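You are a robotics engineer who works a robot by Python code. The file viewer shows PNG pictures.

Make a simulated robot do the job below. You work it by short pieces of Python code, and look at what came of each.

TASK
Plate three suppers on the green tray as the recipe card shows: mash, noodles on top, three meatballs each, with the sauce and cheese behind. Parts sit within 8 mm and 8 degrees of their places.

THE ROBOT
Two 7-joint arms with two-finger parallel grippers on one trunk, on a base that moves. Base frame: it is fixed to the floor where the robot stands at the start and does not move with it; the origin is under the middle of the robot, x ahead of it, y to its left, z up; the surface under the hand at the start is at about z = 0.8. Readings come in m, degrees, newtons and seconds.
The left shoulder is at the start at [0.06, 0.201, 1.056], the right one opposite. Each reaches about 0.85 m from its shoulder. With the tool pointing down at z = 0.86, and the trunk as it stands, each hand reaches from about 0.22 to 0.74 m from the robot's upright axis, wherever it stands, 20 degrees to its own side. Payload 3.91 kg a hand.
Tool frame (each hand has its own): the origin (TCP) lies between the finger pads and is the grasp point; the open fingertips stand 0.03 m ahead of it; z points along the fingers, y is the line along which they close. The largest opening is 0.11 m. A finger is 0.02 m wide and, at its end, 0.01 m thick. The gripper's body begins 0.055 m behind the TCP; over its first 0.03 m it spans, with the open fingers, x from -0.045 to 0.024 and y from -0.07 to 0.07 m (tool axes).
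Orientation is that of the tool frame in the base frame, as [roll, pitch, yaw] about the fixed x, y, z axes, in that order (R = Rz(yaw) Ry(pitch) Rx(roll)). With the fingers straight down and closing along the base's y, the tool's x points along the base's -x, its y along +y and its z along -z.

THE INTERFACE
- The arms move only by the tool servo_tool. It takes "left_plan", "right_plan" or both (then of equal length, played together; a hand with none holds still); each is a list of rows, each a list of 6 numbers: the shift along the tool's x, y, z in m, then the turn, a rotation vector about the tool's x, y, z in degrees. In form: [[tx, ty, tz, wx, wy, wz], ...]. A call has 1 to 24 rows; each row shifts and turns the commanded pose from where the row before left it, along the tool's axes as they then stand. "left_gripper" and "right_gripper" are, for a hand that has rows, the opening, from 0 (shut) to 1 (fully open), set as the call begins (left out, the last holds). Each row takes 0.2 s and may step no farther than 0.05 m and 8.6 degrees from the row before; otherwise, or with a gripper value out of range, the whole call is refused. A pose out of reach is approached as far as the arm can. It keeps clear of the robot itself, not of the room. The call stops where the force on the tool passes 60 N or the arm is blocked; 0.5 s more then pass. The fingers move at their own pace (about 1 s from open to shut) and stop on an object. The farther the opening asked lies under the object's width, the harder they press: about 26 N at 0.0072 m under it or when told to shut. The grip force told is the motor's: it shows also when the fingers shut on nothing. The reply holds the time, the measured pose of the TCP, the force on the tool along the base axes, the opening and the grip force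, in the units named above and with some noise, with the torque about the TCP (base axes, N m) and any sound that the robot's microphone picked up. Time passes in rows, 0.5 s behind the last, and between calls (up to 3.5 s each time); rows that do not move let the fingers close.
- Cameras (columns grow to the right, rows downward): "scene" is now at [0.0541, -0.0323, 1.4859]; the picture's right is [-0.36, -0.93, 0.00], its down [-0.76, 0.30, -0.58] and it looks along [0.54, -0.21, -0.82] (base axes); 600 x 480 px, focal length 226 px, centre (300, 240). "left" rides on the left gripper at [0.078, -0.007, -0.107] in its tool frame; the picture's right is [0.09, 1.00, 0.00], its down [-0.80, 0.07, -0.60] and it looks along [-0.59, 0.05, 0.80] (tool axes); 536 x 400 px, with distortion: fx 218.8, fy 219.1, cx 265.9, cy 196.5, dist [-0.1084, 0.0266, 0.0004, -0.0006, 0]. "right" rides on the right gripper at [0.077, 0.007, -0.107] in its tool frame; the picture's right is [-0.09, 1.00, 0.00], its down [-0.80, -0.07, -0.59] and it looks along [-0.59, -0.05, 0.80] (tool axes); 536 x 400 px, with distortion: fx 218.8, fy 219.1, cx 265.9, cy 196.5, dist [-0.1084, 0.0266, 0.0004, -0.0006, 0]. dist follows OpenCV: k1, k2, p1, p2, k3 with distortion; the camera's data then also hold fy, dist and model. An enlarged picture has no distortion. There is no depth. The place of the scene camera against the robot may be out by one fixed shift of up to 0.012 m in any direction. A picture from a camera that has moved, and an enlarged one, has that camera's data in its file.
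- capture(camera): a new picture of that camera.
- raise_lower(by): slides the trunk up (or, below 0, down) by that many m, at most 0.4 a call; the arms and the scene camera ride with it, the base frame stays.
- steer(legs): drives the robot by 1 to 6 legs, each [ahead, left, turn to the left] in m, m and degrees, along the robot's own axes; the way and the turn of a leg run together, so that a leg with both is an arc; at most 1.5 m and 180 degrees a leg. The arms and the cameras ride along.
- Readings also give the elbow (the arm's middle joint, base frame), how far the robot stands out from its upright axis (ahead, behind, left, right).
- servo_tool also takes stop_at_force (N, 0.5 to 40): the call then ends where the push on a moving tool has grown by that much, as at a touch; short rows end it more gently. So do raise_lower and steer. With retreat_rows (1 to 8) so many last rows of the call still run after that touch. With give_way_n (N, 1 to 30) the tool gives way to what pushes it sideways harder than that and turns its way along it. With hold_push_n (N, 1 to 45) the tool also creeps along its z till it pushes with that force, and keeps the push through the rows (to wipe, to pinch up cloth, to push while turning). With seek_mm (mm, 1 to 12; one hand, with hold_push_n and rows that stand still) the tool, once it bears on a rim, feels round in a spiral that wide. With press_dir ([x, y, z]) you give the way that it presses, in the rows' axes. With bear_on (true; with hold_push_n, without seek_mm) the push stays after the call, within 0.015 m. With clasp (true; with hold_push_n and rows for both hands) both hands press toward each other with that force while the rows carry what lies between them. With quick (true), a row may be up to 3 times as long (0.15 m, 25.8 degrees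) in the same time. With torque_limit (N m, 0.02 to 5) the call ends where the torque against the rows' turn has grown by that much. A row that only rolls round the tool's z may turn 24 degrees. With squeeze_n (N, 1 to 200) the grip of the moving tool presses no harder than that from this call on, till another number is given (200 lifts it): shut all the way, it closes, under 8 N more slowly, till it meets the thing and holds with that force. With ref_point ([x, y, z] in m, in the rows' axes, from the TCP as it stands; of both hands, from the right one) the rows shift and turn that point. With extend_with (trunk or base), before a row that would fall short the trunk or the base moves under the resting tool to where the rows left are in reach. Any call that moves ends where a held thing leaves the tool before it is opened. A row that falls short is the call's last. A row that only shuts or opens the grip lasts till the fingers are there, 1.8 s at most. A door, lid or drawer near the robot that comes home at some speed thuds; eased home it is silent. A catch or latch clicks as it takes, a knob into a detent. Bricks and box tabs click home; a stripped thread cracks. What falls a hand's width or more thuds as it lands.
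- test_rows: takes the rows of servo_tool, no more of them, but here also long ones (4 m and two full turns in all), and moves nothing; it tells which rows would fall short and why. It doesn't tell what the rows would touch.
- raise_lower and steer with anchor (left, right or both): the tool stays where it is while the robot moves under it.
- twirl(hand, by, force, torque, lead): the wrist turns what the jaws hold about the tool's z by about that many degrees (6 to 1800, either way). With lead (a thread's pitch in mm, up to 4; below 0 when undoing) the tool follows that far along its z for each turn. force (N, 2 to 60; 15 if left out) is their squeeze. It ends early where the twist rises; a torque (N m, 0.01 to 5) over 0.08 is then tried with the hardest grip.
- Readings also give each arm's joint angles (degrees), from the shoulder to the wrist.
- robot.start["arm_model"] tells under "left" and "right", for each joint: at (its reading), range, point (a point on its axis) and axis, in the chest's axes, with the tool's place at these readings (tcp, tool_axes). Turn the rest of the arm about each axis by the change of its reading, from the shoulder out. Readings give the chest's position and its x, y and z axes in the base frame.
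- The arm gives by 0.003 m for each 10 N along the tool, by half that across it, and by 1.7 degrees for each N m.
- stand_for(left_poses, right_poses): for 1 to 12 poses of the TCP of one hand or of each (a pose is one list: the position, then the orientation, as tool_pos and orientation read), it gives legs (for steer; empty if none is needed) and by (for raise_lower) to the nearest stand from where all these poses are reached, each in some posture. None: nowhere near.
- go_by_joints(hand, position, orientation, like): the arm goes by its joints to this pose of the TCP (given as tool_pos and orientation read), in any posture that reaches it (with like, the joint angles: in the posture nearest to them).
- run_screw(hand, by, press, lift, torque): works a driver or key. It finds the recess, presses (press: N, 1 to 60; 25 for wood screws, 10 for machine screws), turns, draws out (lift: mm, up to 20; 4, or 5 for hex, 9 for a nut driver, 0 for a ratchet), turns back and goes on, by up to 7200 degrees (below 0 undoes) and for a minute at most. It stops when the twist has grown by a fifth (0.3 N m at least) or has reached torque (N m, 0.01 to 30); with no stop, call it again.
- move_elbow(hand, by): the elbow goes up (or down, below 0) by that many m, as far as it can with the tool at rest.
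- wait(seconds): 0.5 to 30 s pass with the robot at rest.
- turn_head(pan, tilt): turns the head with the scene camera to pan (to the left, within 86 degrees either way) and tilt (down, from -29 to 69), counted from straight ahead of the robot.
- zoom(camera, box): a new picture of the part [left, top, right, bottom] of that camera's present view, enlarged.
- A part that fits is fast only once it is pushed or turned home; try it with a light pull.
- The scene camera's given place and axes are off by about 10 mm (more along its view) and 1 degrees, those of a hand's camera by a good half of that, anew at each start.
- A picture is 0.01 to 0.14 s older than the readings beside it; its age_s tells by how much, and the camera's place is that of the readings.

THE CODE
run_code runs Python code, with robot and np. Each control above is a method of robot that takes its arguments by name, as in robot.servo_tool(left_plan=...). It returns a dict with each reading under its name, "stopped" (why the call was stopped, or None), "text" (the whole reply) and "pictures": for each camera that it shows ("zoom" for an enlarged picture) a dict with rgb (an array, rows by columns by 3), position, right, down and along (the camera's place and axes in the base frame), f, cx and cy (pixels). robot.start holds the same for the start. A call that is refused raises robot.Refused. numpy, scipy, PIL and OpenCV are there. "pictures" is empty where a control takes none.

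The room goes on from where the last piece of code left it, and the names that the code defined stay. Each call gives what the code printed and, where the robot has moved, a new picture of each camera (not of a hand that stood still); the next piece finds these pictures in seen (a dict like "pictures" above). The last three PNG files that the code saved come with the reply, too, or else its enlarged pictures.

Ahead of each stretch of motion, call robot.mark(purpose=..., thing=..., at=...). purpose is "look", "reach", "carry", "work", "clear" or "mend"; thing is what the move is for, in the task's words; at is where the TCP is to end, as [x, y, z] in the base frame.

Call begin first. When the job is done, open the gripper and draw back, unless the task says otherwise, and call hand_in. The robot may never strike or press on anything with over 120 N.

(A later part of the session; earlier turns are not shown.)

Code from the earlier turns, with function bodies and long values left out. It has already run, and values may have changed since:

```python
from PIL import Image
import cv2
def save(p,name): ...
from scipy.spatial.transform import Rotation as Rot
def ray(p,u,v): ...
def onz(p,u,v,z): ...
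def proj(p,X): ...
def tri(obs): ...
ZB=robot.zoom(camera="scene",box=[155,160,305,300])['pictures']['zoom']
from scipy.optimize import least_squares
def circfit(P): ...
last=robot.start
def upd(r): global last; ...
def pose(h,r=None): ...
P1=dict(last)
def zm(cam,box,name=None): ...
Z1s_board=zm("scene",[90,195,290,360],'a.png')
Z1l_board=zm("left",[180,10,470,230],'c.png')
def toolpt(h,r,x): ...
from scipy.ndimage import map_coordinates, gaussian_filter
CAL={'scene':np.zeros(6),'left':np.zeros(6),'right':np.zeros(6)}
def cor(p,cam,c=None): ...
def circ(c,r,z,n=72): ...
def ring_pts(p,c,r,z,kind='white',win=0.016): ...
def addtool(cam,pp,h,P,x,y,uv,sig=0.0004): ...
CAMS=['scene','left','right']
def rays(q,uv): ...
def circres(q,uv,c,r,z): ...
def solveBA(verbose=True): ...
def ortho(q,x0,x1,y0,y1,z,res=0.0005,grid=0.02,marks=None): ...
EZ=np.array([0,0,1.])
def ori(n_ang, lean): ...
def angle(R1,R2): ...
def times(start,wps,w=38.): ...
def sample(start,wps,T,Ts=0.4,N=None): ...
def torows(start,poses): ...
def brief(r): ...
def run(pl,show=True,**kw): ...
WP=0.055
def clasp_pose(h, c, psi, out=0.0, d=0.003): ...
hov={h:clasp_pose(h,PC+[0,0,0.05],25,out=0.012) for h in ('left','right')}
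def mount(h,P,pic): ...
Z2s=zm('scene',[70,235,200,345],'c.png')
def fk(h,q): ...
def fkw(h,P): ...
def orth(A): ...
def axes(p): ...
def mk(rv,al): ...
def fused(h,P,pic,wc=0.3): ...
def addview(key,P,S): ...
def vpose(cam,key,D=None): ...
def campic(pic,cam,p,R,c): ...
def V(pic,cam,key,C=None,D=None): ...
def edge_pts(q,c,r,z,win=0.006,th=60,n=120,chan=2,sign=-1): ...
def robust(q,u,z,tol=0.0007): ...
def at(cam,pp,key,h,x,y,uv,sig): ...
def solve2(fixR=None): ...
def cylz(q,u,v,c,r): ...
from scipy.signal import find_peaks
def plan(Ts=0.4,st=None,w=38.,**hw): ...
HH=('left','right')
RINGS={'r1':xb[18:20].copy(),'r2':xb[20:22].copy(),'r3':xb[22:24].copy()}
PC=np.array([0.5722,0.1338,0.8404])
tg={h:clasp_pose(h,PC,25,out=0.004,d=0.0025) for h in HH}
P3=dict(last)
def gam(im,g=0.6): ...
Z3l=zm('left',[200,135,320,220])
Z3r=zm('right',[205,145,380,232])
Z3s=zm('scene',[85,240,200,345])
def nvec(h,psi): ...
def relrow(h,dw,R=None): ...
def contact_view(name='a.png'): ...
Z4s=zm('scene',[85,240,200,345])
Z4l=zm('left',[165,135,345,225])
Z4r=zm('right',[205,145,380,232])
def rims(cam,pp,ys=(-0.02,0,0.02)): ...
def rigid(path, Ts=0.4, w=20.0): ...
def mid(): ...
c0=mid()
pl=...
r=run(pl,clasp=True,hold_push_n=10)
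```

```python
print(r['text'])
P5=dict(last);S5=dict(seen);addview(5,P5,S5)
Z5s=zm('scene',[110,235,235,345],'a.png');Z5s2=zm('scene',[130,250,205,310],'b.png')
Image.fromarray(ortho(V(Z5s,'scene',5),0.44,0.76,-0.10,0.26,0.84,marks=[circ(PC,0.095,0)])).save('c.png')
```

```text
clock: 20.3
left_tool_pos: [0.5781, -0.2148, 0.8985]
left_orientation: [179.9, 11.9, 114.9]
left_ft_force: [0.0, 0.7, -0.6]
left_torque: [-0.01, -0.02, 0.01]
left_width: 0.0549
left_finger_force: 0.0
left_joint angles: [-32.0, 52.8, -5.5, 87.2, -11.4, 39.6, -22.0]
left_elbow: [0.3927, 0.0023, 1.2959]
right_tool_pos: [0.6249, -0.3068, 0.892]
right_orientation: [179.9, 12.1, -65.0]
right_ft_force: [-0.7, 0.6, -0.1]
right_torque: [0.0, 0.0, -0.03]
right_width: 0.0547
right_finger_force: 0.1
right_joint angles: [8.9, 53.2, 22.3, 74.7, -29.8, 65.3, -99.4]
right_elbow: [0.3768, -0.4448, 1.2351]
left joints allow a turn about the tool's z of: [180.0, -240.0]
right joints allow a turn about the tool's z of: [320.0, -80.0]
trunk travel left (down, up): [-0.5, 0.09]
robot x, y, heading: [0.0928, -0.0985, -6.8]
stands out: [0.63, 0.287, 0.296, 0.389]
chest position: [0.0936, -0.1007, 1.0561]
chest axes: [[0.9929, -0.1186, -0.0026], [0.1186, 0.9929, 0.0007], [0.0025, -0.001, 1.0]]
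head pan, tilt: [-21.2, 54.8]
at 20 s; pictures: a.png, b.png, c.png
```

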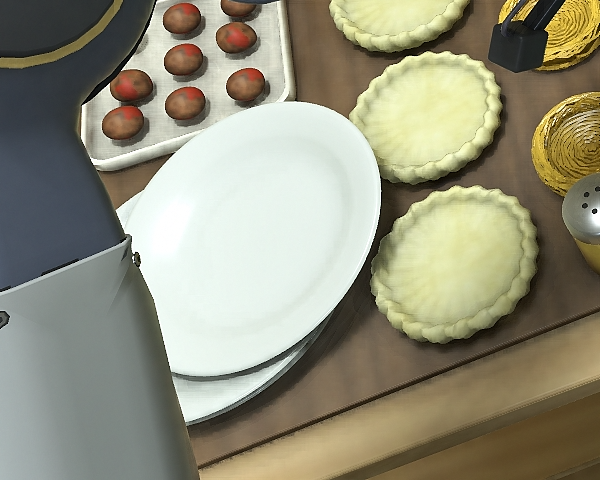

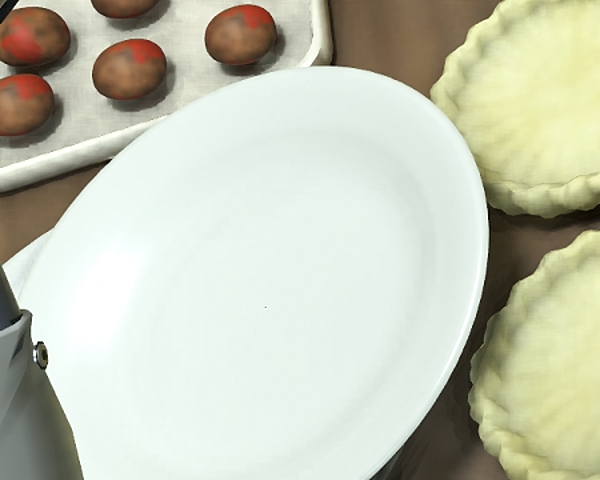

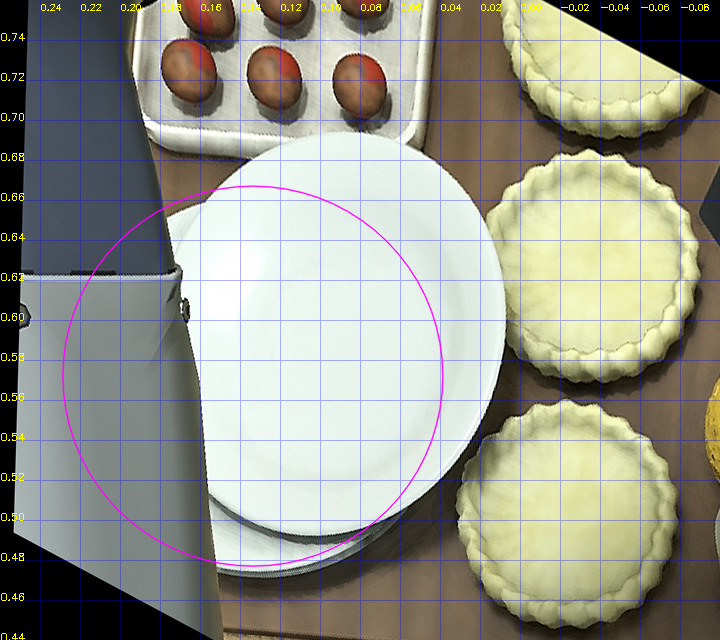

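```python
def circ3(x,n=120,r=0.095):
    R=Rot.from_rotvec([x[3],x[4],0]).as_matrix();return circ((0,0),r,0,n)@R.T+x[:3]
def res3(q,uv,x,r=0.095):
    nrm=Rot.from_rotvec([x[3],x[4],0]).as_matrix()[:,2];d=rays(q,uv);o=q['position']
    X=o+d*(((x[:3]-o)@nrm)/(d@nrm))[:,None];return np.linalg.norm(X-x[:3],axis=1)-r
def edges3(q,x,win=0.004,n=180,th=25,r=0.095):
    g=gaussian_filter(q['rgb'][...,2].astype(float),0.8);out=[];C=circ3(x,n,r)
    for P in C:
        e=(P-x[:3])/r;uv=proj(q,P+np.outer(np.linspace(-win,win,81),e))
        if uv.min()<1 or uv[:,0].max()>g.shape[1]-2 or uv[:,1].max()>g.shape[0]-2: continue
        v=map_coordinates(g,[uv[:,1],uv[:,0]],order=1);k=np.argmin(np.gradient(v)[5:-5])+5
        if v[:8].mean()>190 and v[max(k-12,0)]-v[min(k+12,80)]>th: out.append(uv[k])
    return np.array(out)
q=V(Z5s,'scene',5)
man=np.array([(128,222),(146,185),(170,153),(230,114),(295,101),(345,117),(372,148),(381,195),(370,255),(340,303),(290,348),(240,371),(200,376),(172,372)])
xa=least_squares(lambda x:res3(q,man,x),[0.585,0.10,0.85,-0.1,-0.03]).x
for it in range(2):
    u=edges3(q,xa,0.003);so=least_squares(lambda x:res3(q,u,x),xa,loss='cauchy',f_scale=0.0003);xa=so.x
print(xa.round(4),np.degrees(xa[3:]).round(1),len(u),np.median(np.abs(so.fun)))
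im=Z5s['rgb'].copy()
for a,b in proj(q,circ3(xa)): cv2.circle(im,(int(round(a)),int(round(b))),1,(255,0,0),-1)
for zz in (0.8345,0.8286):
    for a,b in proj(q,circ(PC,0.095,zz)): cv2.circle(im,(int(round(a)),int(round(b))),1,(0,0,255),-1)
Image.fromarray(cv2.resize(im,None,fx=1.6,fy=1.6)).save('a.png')
# commanded orientation, integrated from the start
R0=Rot.from_euler('xyz',[180,0,180],degrees=True).as_matrix()
for h in HH:
    Rc=Rot.from_euler('z',-6.81,degrees=True).as_matrix()@R0@pose(h,P1)[1].T@hov[h][1]@vpose(h,2)[1].T@tg[h][1]
    print(h,Rot.from_matrix(Rc).as_euler('xyz',degrees=True).round(2),last[h+'_orientation'],P3[h+'_orientation'])
```

```text
[ 0.5861  0.0948  0.8489 -0.1854 -0.0624] [-10.6  -3.6] 131 0.00015829556054469673
left [179.91  12.1  115.05] [179.9, 11.9, 114.9] [-179.9, 12.0, 114.8]
right [-179.93   11.89  -64.81] [179.9, 12.1, -65.0] [180.0, 11.9, -65.1]
at 20 s; pictures: a.png
```

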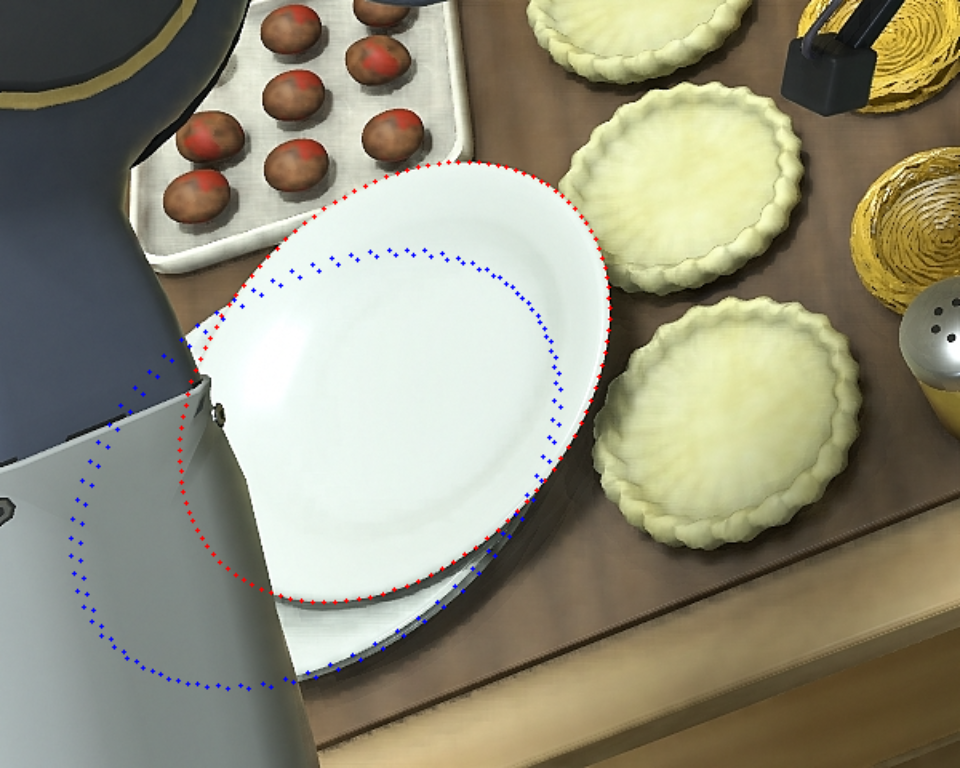

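```python
def blob(q,c,z,kind,rad=0.075,res=0.0005):
    im=ortho(q,c[0]-rad,c[0]+rad,c[1]-rad,c[1]+rad,z,res,grid=0).astype(float)
    R_,G_,B_=im[...,0],im[...,1],im[...,2]
    m=((G_>0.9*R_)&(G_>B_+15)&(R_>0.85*G_)&(G_>70)) if kind=='mash' else ((R_>B_+55)&(G_>0.68*R_)&(G_<0.92*R_)&(B_<0.5*R_))
    m=cv2.morphologyEx(m.astype(np.uint8),cv2.MORPH_CLOSE,np.ones((5,5)))
    n,l=cv2.connectedComponents(m);k=np.bincount(l[l.shape[0]//2-30:l.shape[0]//2+30,l.shape[1]//2-30:l.shape[1]//2+30].ravel())[1:].argmax()+1
    ct=max(cv2.findContours((l==k).astype(np.uint8),cv2.RETR_EXTERNAL,cv2.CHAIN_APPROX_NONE)[0],key=len)[:,0]
    P=np.stack([c[0]+rad-ct[:,1]*res,c[1]+rad-ct[:,0]*res],1)
    so=least_squares(lambda x:np.linalg.norm(P-x[:2],axis=1)-x[2],[c[0],c[1],0.055 if kind=='mash' else 0.042],loss='cauchy',f_scale=0.0015)
    return so.x.round(4)
MASH=[(0.512,-0.021),(0.639,-0.033),(0.766,-0.044)];NEST=[(0.556,-0.133),(0.678,-0.145),(0.80,-0.156)]
for zz in (0.818,0.826):
  for i,c in enumerate(MASH):
    print(zz,'mash',i,[blob(V(pp,cam,k),c,zz,'mash').tolist() for pp,cam,k in ((Z1l_board,'left',1),(Z1s_board,'scene',1),(ZB,'scene',0))])
for zz in (0.818,0.826):
  for i,c in enumerate(NEST):
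    print(zz,'nest',i,[blob(V(pp,cam,k),c,zz,'nest',0.06).tolist() for pp,cam,k in ((Z1l_board,'left',1),(Z1s_board,'scene',1),(ZB,'scene',0))])
def finger_pts(p,R,w):
    out=[]
    for sg in (-1,1):
        for zt,th in ((0.03,0.01),(0.02,0.01),(0.01,0.016),(0.0,0.016),(-0.02,0.016)):
            for x in (-0.01,0,0.01):
                for y in (w/2,w/2+th): out.append(p+R@np.array([x,sg*y,zt]))
    return np.array(out)
LEAN=25.
for psi in (15,18,20,22,25,28,32):
    p,R=clasp_pose('right',[*PC[:2],0.8286],psi,out=0.003,d=0.009);F=finger_pts(p,R,WP);F=F[F[:,2]<0.832]
    print(psi,[round(np.linalg.norm(F[:,:2]-c,axis=1).min()-0.0565,4) for c in MASH[:2]],F[:,2].min().round(4))
```

```text
0.818 mash 0 [[0.5115, -0.0207, 0.0571], [0.515, -0.0191, 0.0574], [0.5158, -0.0198, 0.0584]]
0.818 mash 1 [[0.6423, -0.0319, 0.0595], [0.6431, -0.0306, 0.0581], [0.6438, -0.0317, 0.0587]]
0.818 mash 2 [[0.7708, -0.0432, 0.0585], [0.7712, -0.0424, 0.0591], [0.7717, -0.0431, 0.0595]]
0.826 mash 0 [[0.5105, -0.0212, 0.056], [0.5106, -0.0205, 0.0567], [0.5103, -0.0201, 0.0576]]
0.826 mash 1 [[0.631, -0.032, 0.0638], [0.6371, -0.0319, 0.0574], [0.6368, -0.0317, 0.0579]]
0.826 mash 2 [[0.7647, -0.0433, 0.0574], [0.7637, -0.0434, 0.0584], [0.7631, -0.0429, 0.0587]]
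0.818 nest 0 [[0.5572, -0.1349, 0.0435], [0.561, -0.1342, 0.0449], [0.563, -0.1351, 0.045]]
0.818 nest 1 [[0.6829, -0.1464, 0.0455], [0.6845, -0.145, 0.0472], [0.6849, -0.146, 0.0485]]
0.818 nest 2 [[0.7993, -0.1556, 0.0416], [0.8092, -0.1611, 0.0516], [0.8097, -0.1572, 0.0501]]
0.826 nest 0 [[0.5553, -0.133, 0.0426], [0.556, -0.1342, 0.0443], [0.5569, -0.1338, 0.0444]]
0.826 nest 1 [[0.6786, -0.1444, 0.0446], [0.678, -0.1449, 0.0467], [0.6774, -0.1445, 0.0479]]
0.826 nest 2 [[0.7927, -0.1535, 0.0408], [0.8012, -0.1596, 0.0503], [0.801, -0.1552, 0.0494]]
15 [np.float64(0.0009), np.float64(0.0055)] 0.812
18 [np.float64(0.0062), np.float64(0.008)] 0.812
20 [np.float64(0.01), np.float64(0.01)] 0.812
22 [np.float64(0.0139), np.float64(0.012)] 0.812
25 [np.float64(0.02), np.float64(0.0086)] 0.812
28 [np.float64(0.0262), np.float64(0.006)] 0.812
32 [np.float64(0.0347), np.float64(0.0038)] 0.812
at 20 s; pictures: none, as the robot has not moved
```

```python
def eul(a): return Rot.from_euler('xyz',a,degrees=True).as_matrix()
CMD={'left':(pose('left')[0],eul([180,11.95,114.85])),'right':(pose('right')[0],eul([179.95,12.0,-65.05]))}
def integ(st,rows):
    p,R=st
    for w_ in rows: p=p+R@np.array(w_[:3]);R=R@Rot.from_rotvec(np.radians(w_[3:])).as_matrix()
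    return p,R
def plan(Ts=0.4,w=38.,**hw):
    st={h:CMD[h] for h in hw};T={h:times(st[h],hw[h],w) for h in hw}
    N=max(int(np.ceil((T[h][-1]+Ts)/0.2-1e-6)) for h in hw)
    return {h+'_plan':torows(st[h],sample(st[h],hw[h],T[h],Ts,N)) for h in hw}
def go(pl,free=True,K=0.5,show=True,**kw):
    n=len(next(iter(pl.values())))
    for i in range(0,n,24):
        r=upd(robot.servo_tool(**{k:v[i:i+24] for k,v in pl.items()},**kw))
        if r['stopped']: break
    if show: brief(r)
    for k,rows in pl.items():
        h=k[:-5];p,R=integ(CMD[h],rows);pm,Rm=pose(h)
        if show: print('  ',h,'read-cmd mm',((pm-p)*1000).round(1),'deg',round(angle(R,Rm),2),'torque',r[h+'_torque'])
        if r['stopped']: p,R=pm,(Rm if angle(R,Rm)>1.5 else R)
        elif free: p=p+K*(pm-p);R=Rot.from_matrix([R,Rm]).mean(weights=[0.7,0.3]).as_matrix()
        CMD[h]=(p,R)
    return r
KEY=[10]
def look():
    # registers the present pictures; gives the key for V()
    KEY[0]+=1;S={c:robot.capture(camera=c)['pictures'][c] for c in CAMS};addview(KEY[0],last,S);return KEY[0]
PSI=21
dl=clasp_pose('left',[*PC[:2],0.8286],PSI,out=0.003,d=0.009)
dr=clasp_pose('right',[*PC[:2],0.8286],PSI,out=0.003,d=0.009)
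ar=clasp_pose('right',np.r_[xa[:2],0.8665]-0.0016*nvec('right',PSI),PSI,out=0.008,d=0.009)
pl=plan(left=[([0.565,-0.10,0.935],ori(114,15),0.2),([0.53,0.21,0.935],dl[1],0.2),(dl[0]-0.055*dl[1][:,2],dl[1],0.15),(*dl,0.06)],
        right=[([0.63,-0.2,0.92],ori(-66,16),0.12),(ar[0]-0.025*ar[1][:,2],ar[1],0.12),(*ar,0.04)])
print(len(pl['left_plan']),robot.test_rows(**{k:v[:24] for k,v in pl.items()})['text'],dl[0],ar[0])
robot.mark(purpose="mend",thing="slipped plate",at=[float(a) for a in ar[0]])
r=go(pl)
```

```text
20 every row is in reach [0.53210912 0.23824032 0.84340628] [ 0.62739392 -0.01282665  0.88130628]
t=24.8 stopped=None
 left [0.5316, 0.2398, 0.8428] [-179.9, 25.2, 111.3] F[0.2, 1.3, -0.2] w0.0549 g0.1 j[45.0, 31.1, 5.4, 105.1, 10.8, 37.1, -112.8]
 right [0.6255, -0.0113, 0.882] [-179.9, 24.9, -68.7] F[-0.9, 0.4, 0.2] w0.0547 g0.1 j[-15.7, 73.5, 26.8, 57.4, -21.2, 62.4, -78.5] | chest [0.0926, -0.0994, 1.0559] left joints allow a turn about the tool's z of: [120.0, -330.0] right joints allow a turn about the tool's z of: [280.0, -110.0]
   left read-cmd mm [-0.5  1.6 -0.6] deg 0.34 torque [0.03, 0.01, -0.01]
   right read-cmd mm [-1.9  1.5  0.7] deg 0.29 torque [0.0, 0.03, -0.01]
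at 25 s; pictures: scene, right, left
```

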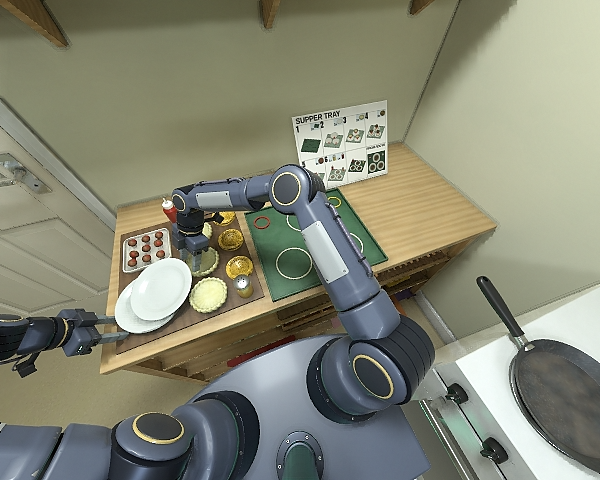

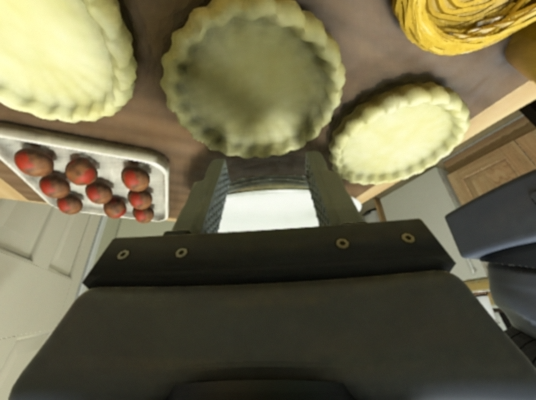

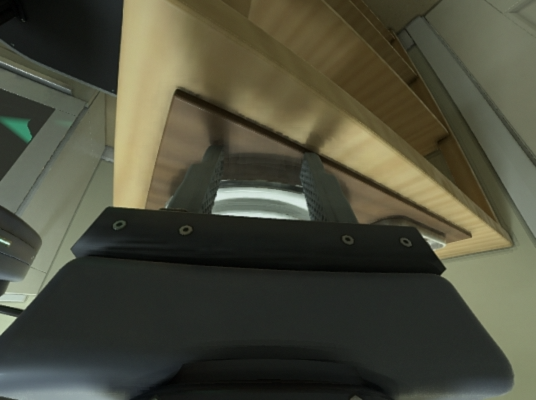

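```python
k=look()
def overlay(pp,cam,key,curves,g=0.7,scale=1.0):
    q=V(pp,cam,key);im=gam(pp['rgb'],g).copy()
    if scale!=1: im=cv2.resize(im,None,fx=scale,fy=scale,interpolation=cv2.INTER_CUBIC)
    cols=[(255,0,0),(0,0,255),(0,200,0),(255,0,255),(0,200,200),(255,128,0)]
    for i,C in enumerate(curves):
        C=np.atleast_2d(C);ok=(C-q['position'])@q['along']>0.02
        for a,b in (proj(q,C)[ok]+0.5)*scale-0.5:
            if -5<a<im.shape[1]+5 and -5<b<im.shape[0]+5: cv2.circle(im,(int(round(a)),int(round(b))),1,cols[i%6],-1)
    return im
cv=[circ3(xa,180),circ(PC,0.095,0.8345,180),circ(PC,0.095,0.8286,180)]
Image.fromarray(np.hstack([overlay(zm('left',[185,130,345,225]),'left',k,cv),overlay(zm('right',[190,140,360,240]),'right',k,cv)])).save('a.png')
Image.fromarray(overlay(zm('scene',[90,235,220,345]),'scene',k,cv,1,1.5)).save('b.png')
```

```text
at 25 s; pictures: a.png, b.png
```

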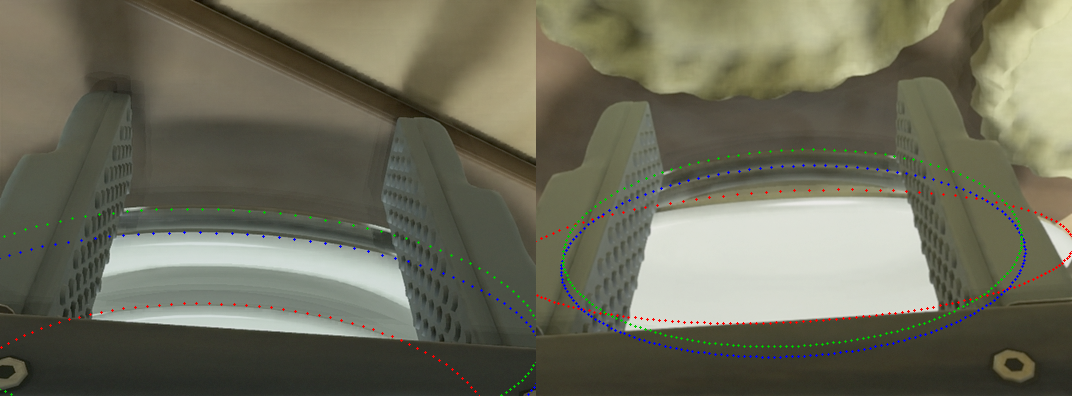

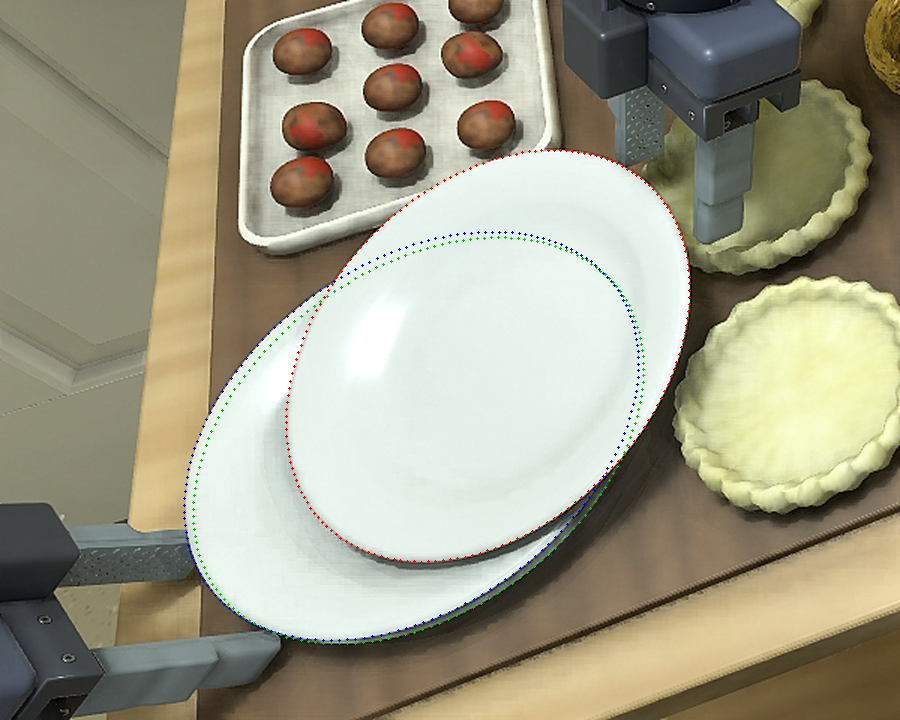

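```python
nr=nvec('right',PSI);c2=np.r_[PC[:2],0]
wps=[(*clasp_pose('right',np.r_[xa[:2],0.8665]-0.0016*nr,PSI,d=0.009),0.025),
     (*clasp_pose('right',c2+0.016*nr+0.858*EZ,PSI,d=0.009),0.025),
     (*clasp_pose('right',c2+0.004*nr+0.848*EZ,PSI,d=0.009),0.02),
     (dr[0]-0.012*dr[1][:,2],dr[1],0.02),(*dr,0.02)]
robot.mark(purpose="mend",thing="slipped plate",at=[float(a) for a in dr[0]])
r=go(plan(Ts=0.2,right=wps),stop_at_force=15)
k=look()
cv=[circ(PC,0.095,0.8404,180),circ(PC,0.095,0.8345,180),circ(PC,0.095,0.8286,180)]
Image.fromarray(np.hstack([overlay(zm('left',[185,130,345,225]),'left',k,cv),overlay(zm('right',[190,140,360,240]),'right',k,cv)])).save('a.png')
Image.fromarray(overlay(zm('scene',[90,235,220,345]),'scene',k,cv,1,1.5)).save('b.png')
```

```text
t=28.7 stopped=None
 left [0.5316, 0.2401, 0.8429] [-179.9, 25.2, 111.3] F[1.0, -0.3, 0.8] w0.0549 g0.0 j[45.0, 31.1, 5.4, 105.1, 10.8, 37.1, -112.8]
 right [0.612, 0.0299, 0.8435] [-179.8, 24.9, -68.7] F[0.2, -0.6, -0.3] w0.0547 g0.0 j[-19.2, 79.1, 25.8, 55.9, -21.8, 57.8, -76.1] | chest [0.0926, -0.0992, 1.0559] right joints allow a turn about the tool's z of: [280.0, -110.0]
   right read-cmd mm [-0.3  0.5  0.1] deg 0.3 torque [-0.02, -0.02, -0.01]
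at 29 s; pictures: scene, right, a.png, b.png
```

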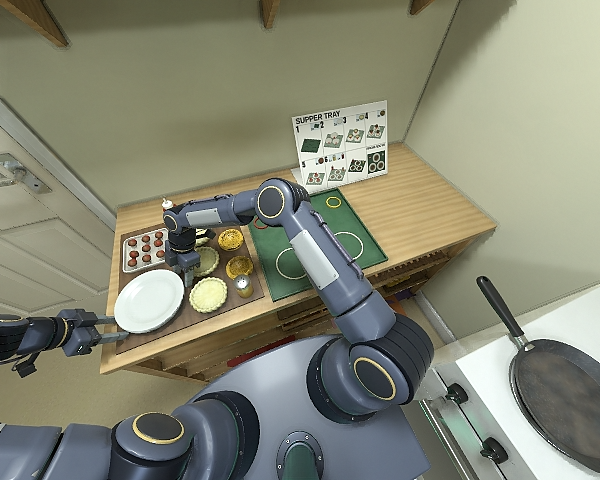

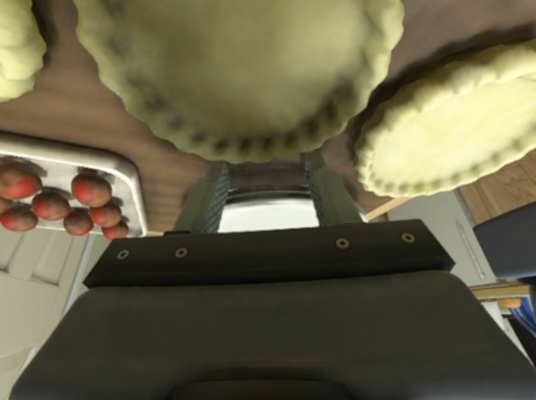

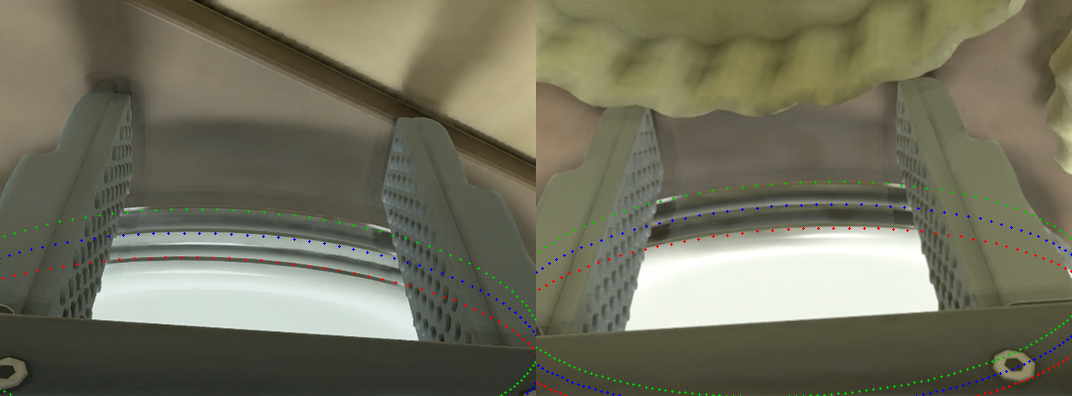

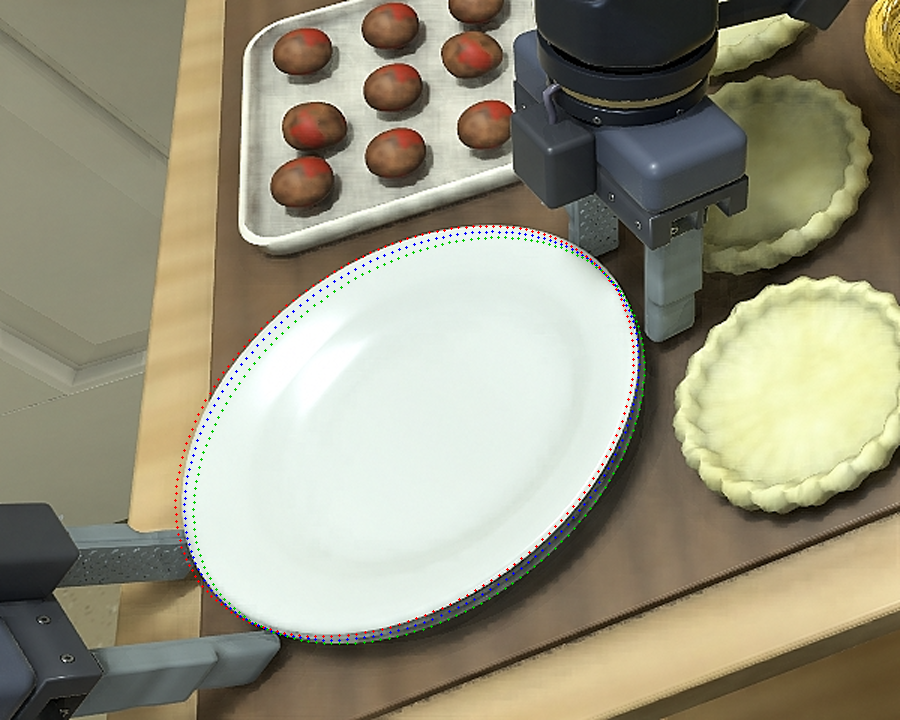

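```python
def squeeze(dl_,dr_,psi,v=0.015,**kw):
    return go(plan(Ts=0.2,**{h:[(CMD[h][0]-d*nvec(h,psi),CMD[h][1],v)] for h,d in (('left',dl_),('right',dr_))}),free=False,**kw)
robot.mark(purpose="reach",thing="stack of plates",at=[float(a) for a in CMD['right'][0]-0.009*nr])
r=squeeze(0.0095,0.009,PSI)
```

```text
t=30.1 stopped=None
 left [0.5318, 0.2347, 0.8439] [-180.0, 24.8, 111.2] F[-4.4, 6.4, -2.3] w0.0556 g1.2 j[42.7, 30.9, 3.4, 105.5, 11.9, 36.8, -113.2]
 right [0.6114, 0.0358, 0.8444] [-179.8, 24.5, -69.2] F[4.6, -6.5, -1.6] w0.0553 g1.5 j[-20.1, 79.4, 25.4, 55.4, -21.9, 57.7, -75.0] | chest [0.0927, -0.0978, 1.0561] left joints allow a turn about the tool's z of: [120.0, -330.0] right joints allow a turn about the tool's z of: [280.0, -110.0]
   left read-cmd mm [-3.5  4.5  0.8] deg 0.29 torque [0.14, 0.07, -0.19]
   right read-cmd mm [ 2.5 -2.2  0.9] deg 0.6 torque [-0.13, -0.07, -0.23]
at 30 s; pictures: scene, right, left
```

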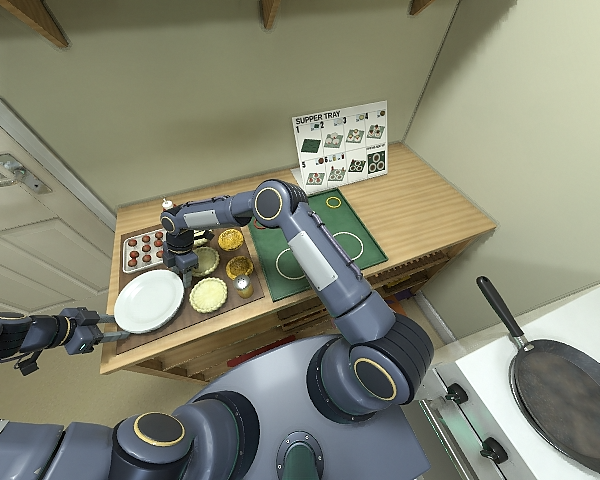

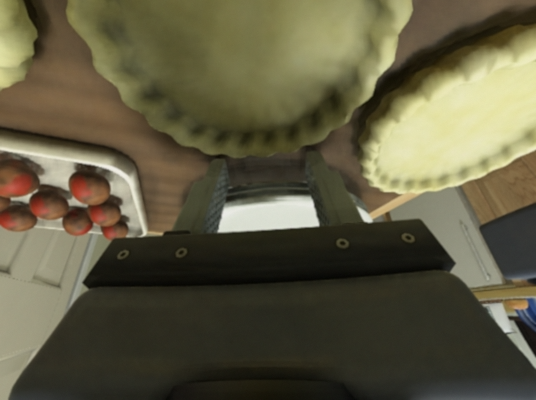

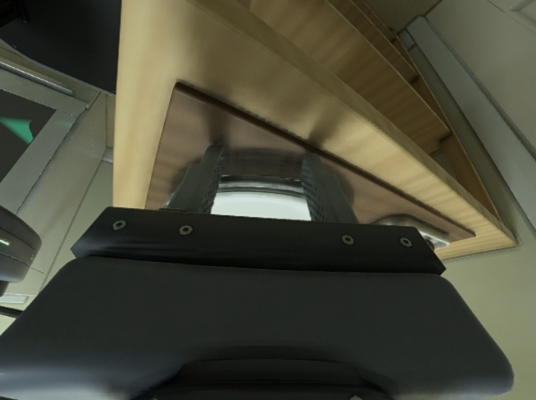

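```python
def adjust(psi,din,dyaw,v=0.015,dz=(0,0),**kw):
    hw={}
    for h,d,a,z_ in zip(HH,din,dyaw,dz):
        p,R=CMD[h];cp=p+R@np.array([-0.01,0,0.024]);Q=Rot.from_euler('z',a,degrees=True).as_matrix()
        hw[h]=[(cp+Q@(p-cp)-d*nvec(h,psi)+z_*EZ,Q@R,v)]
    return go(plan(Ts=0.2,**hw),free=False,**kw)
r=adjust(PSI,(0.005,0.005),(-1.8,-1.8))
```

```text
t=31.2 stopped=None
 left [0.5348, 0.2339, 0.8443] [179.8, 24.2, 109.9] F[-5.2, 17.1, -2.0] w0.0551 g0.8 j[41.9, 31.0, 3.1, 105.1, 10.9, 36.9, -112.9]
 right [0.6097, 0.0344, 0.8436] [-179.9, 24.2, -70.7] F[4.8, -15.8, -0.6] w0.0553 g1.3 j[-20.2, 78.9, 25.0, 56.5, -21.8, 56.6, -73.4] | chest [0.0925, -0.0977, 1.0561] left joints allow a turn about the tool's z of: [120.0, -330.0] right joints allow a turn about the tool's z of: [280.0, -110.0]
   left read-cmd mm [-2.8  8.2  1.2] deg 1.13 torque [0.22, 0.19, 0.1]
   right read-cmd mm [ 3.1 -8.1  0.1] deg 0.77 torque [-0.24, -0.09, 0.07]
at 31 s; pictures: scene
```

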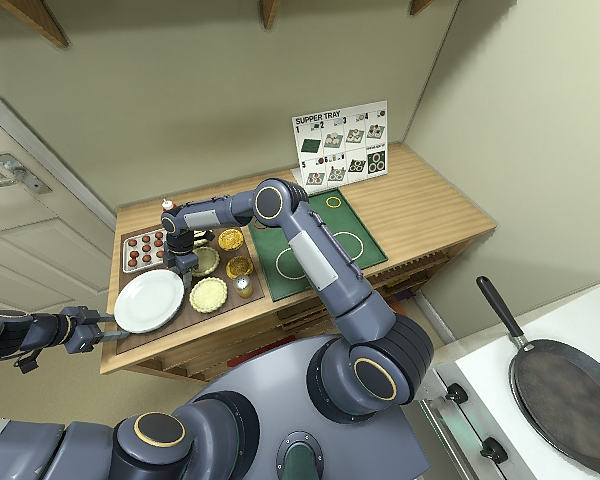

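```python
def rigid(path,Ts=0.5,w=12.):
    # path: [(shift of the middle from now, turn about z from now, speed)], from the commanded poses
    st=CMD;c0=(st['left'][0]+st['right'][0])/2
    wps=[(c0+np.array(d,float),Rot.from_euler('z',a,degrees=True).as_matrix(),v) for d,a,v in path]
    s0=(c0,np.eye(3));ps=sample(s0,wps,times(s0,wps,w),Ts)
    return {h+'_plan':torows(st[h],[(p+R@(st[h][0]-c0),R@st[h][1]) for p,R in ps]) for h in HH}
def grip_view(name):
    ims=[gam(zm('left',[200,165,320,225])['rgb'],0.6),gam(zm('right',[210,170,330,230])['rgb'],0.6)]
    return np.hstack(ims)
g0=grip_view(0)
robot.mark(purpose="carry",thing="stack of plates",at=[float(a) for a in clasp_pose('right',[*RINGS['r3'],0.8286],0,d=0.009)[0]])
r=go(rigid([([0,0,0.045],0,0.04)]),free=False)
g1=grip_view(0);Image.fromarray(np.vstack([g0,g1])).save('a.png');zm('scene',[70,235,200,345],'b.png');
```

```text
t=33.3 stopped=None
 left [0.5344, 0.2341, 0.886] [179.9, 24.1, 109.9] F[-6.2, 16.7, -3.4] w0.0551 g1.2 j[40.0, 25.1, 2.9, 105.3, 9.8, 42.4, -109.5]
 right [0.61, 0.0344, 0.8872] [-180.0, 24.0, -70.7] F[5.4, -17.6, -4.3] w0.0553 g1.2 j[-21.3, 74.7, 25.7, 56.6, -20.9, 60.5, -72.0] | chest [0.0928, -0.0976, 1.0561] left joints allow a turn about the tool's z of: [120.0, -320.0] right joints allow a turn about the tool's z of: [270.0, -110.0]
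   left read-cmd mm [-3.2  8.4 -2.1] deg 1.17 torque [0.32, 0.07, 0.13]
   right read-cmd mm [ 3.4 -8.1 -1.3] deg 0.97 torque [-0.32, -0.11, 0.11]
at 33 s; pictures: scene, right, left, a.png, b.png
```

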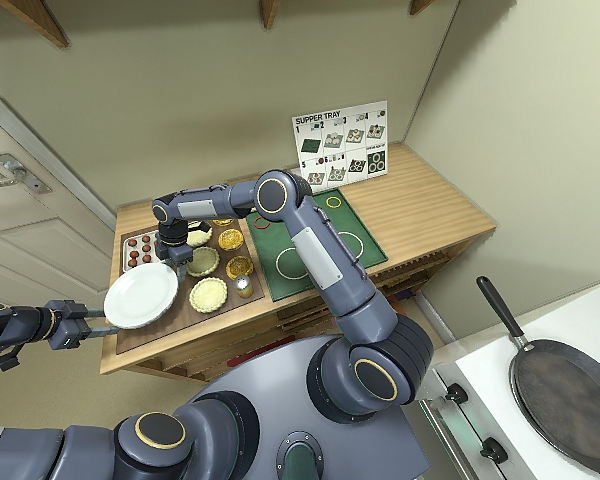

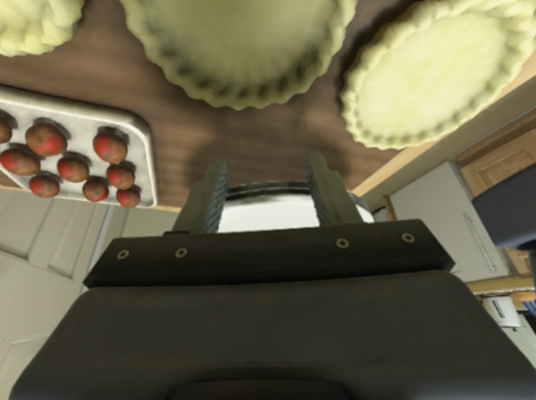

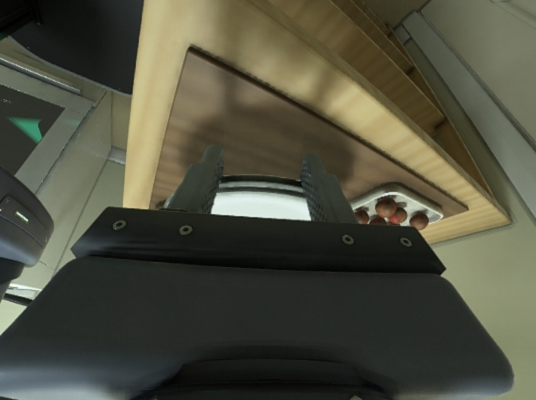

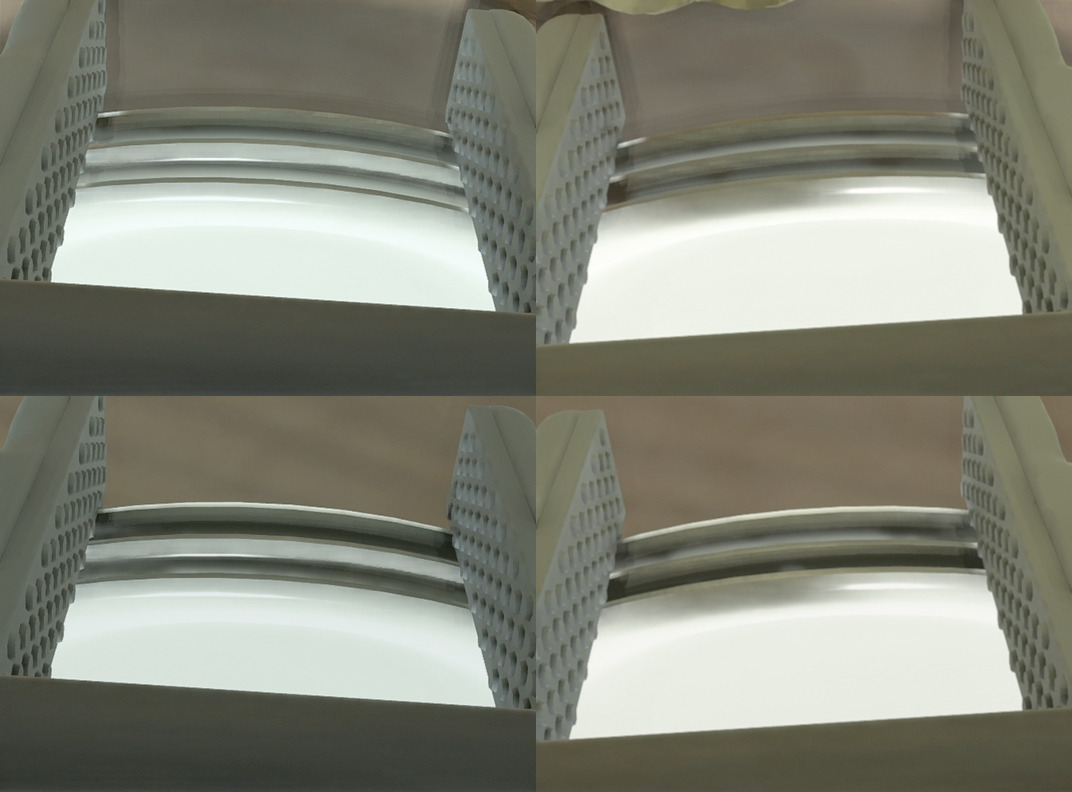

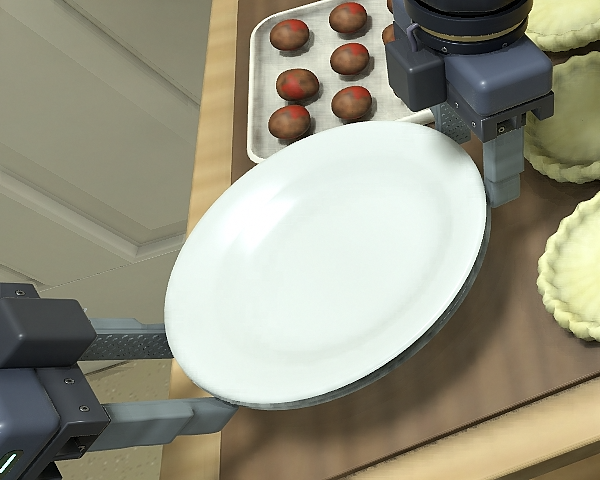

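```python
def cmid(): return (CMD['left'][0]+CMD['right'][0])/2
c0=mid()
pl=rigid([(np.r_[0.635,-0.10,c0[2]+0.002]-c0,-9,0.06)],Ts=0.8)
print(len(pl['left_plan']),robot.test_rows(**pl)['text'])
r=go(pl,free=False)
g2=grip_view(0);Image.fromarray(np.vstack([g1,g2])).save('a.png')
```

```text
Traceback (most recent call last):
  File "code45", line 5, in <module>
    print(len(pl['left_plan']),robot.test_rows(**pl)['text'])
                               ~~~~~~~~~~~~~~~^^^^^^
Refused: the rows must be a list of 1 to 24 entries
at 33 s; pictures: none, as the robot has not moved
```

```python
pl=rigid([(np.r_[0.635,-0.10,c0[2]+0.002]-c0,-9,0.062)],Ts=0.8)
print(len(pl['left_plan']),robot.test_rows(**pl)['text'])
r=go(pl,free=False)
g2=grip_view(0);Image.fromarray(np.vstack([g1,g2])).save('a.png')
```

```text
24 every row is in reach
t=38.5 stopped=None
 left [0.6147, 0.0042, 0.8887] [180.0, 23.9, 100.8] F[-3.4, 17.5, -4.0] w0.0551 g1.0 j[6.9, 38.5, 3.4, 98.9, 2.1, 35.6, -79.7]
 right [0.6557, -0.206, 0.8879] [-180.0, 23.9, -80.0] F[3.6, -17.1, -4.1] w0.0554 g1.1 j[3.6, 61.4, 24.5, 67.0, -19.9, 61.6, -85.1] | chest [0.0934, -0.0996, 1.0563] left joints allow a turn about the tool's z of: [140.0, -300.0] right joints allow a turn about the tool's z of: [290.0, -100.0]
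   left read-cmd mm [-0.5  8.5 -1.4] deg 1.27 torque [0.3, 0.12, -0.02]
   right read-cmd mm [  1.1 -10.   -2.6] deg 1.1 torque [-0.3, -0.1, -0.13]
at 39 s; pictures: scene, right, left, a.png
```

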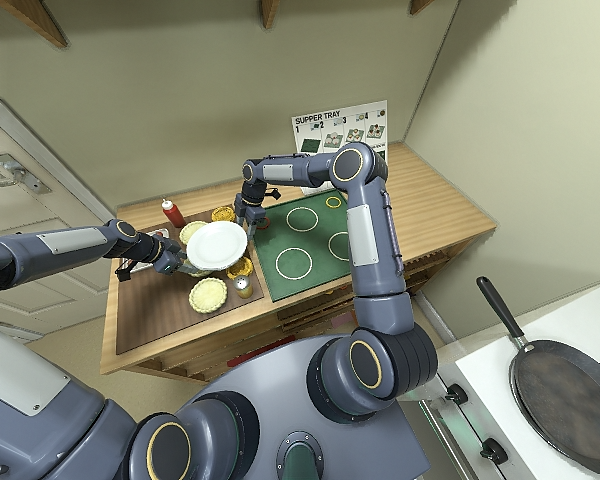

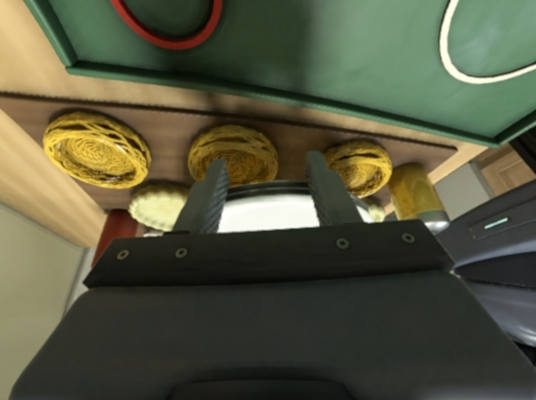

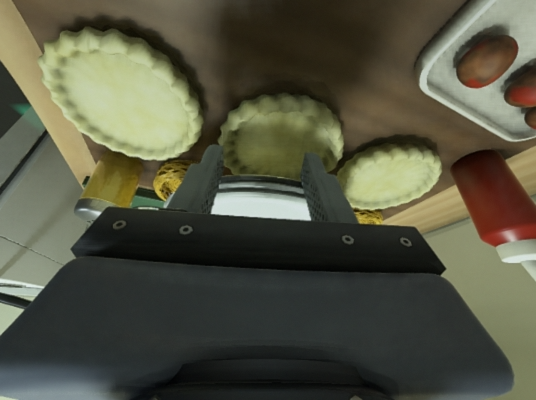

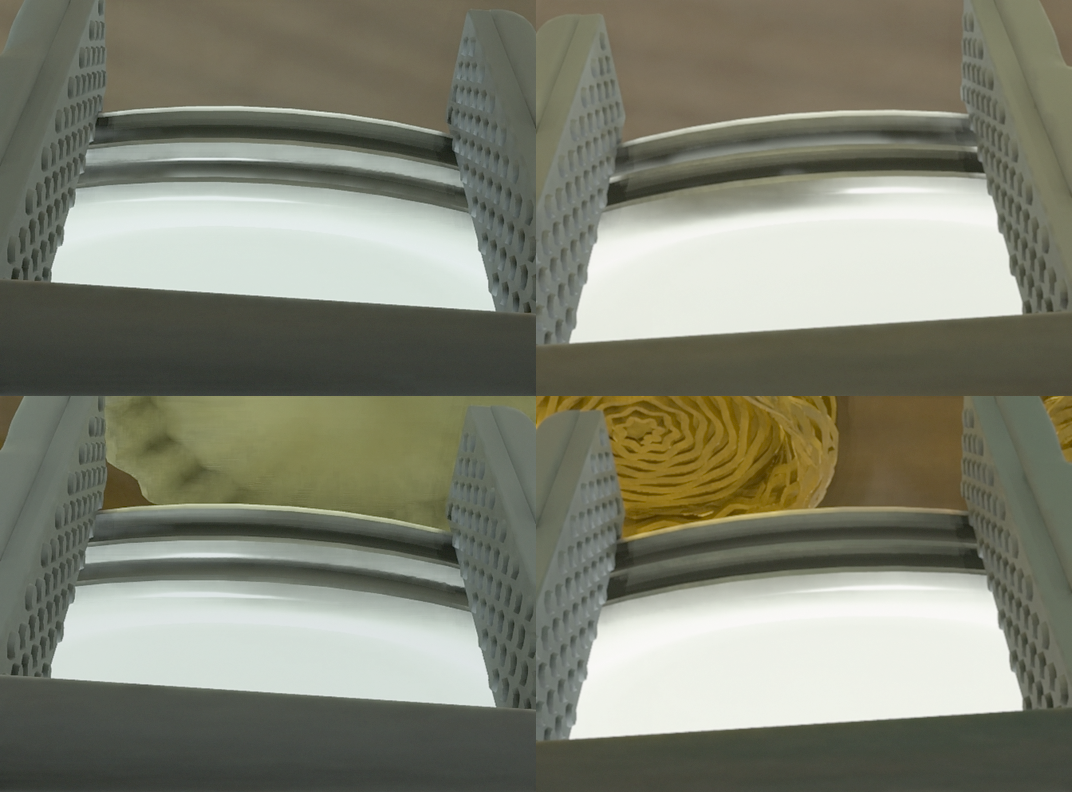

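```python
c0=mid();T3=RINGS['r3']
pl=rigid([(np.r_[0.652,-0.33,c0[2]]-c0,-9,0.09),(np.r_[T3,0.872]-c0,-12,0.08),(np.r_[T3,0.858]-c0,-12,0.05)],Ts=0.7)
print(len(pl['left_plan']),robot.test_rows(**pl)['text'])
r=go(pl,free=False)
g3=grip_view(0);Image.fromarray(np.vstack([g2,g3])).save('a.png');print(mid())
```

```text
24 every row is in reach
t=43.7 stopped=None
 left [0.6595, -0.3202, 0.8568] [-179.6, 23.8, 88.4] F[-1.7, 18.0, -4.7] w0.0557 g1.0 j[-24.5, 75.8, 2.7, 50.4, -0.1, 50.6, -60.2]
 right [0.6543, -0.5329, 0.8569] [-179.8, 24.0, -92.7] F[1.7, -18.0, -4.2] w0.0555 g1.6 j[30.5, 63.6, 22.5, 42.9, -17.3, 78.6, -109.6] | chest [0.0946, -0.1012, 1.0549] left joints allow a turn about the tool's z of: [130.0, -250.0] right joints allow a turn about the tool's z of: [300.0, -70.0]
   left read-cmd mm [ 1.5  7.1 -3. ] deg 1.31 torque [0.24, -0.03, -0.12]
   right read-cmd mm [-2.4 -9.9 -3.3] deg 1.43 torque [-0.32, 0.07, -0.26]
[ 0.6569  -0.42655  0.85685]
at 44 s; pictures: scene, right, left, a.png
```

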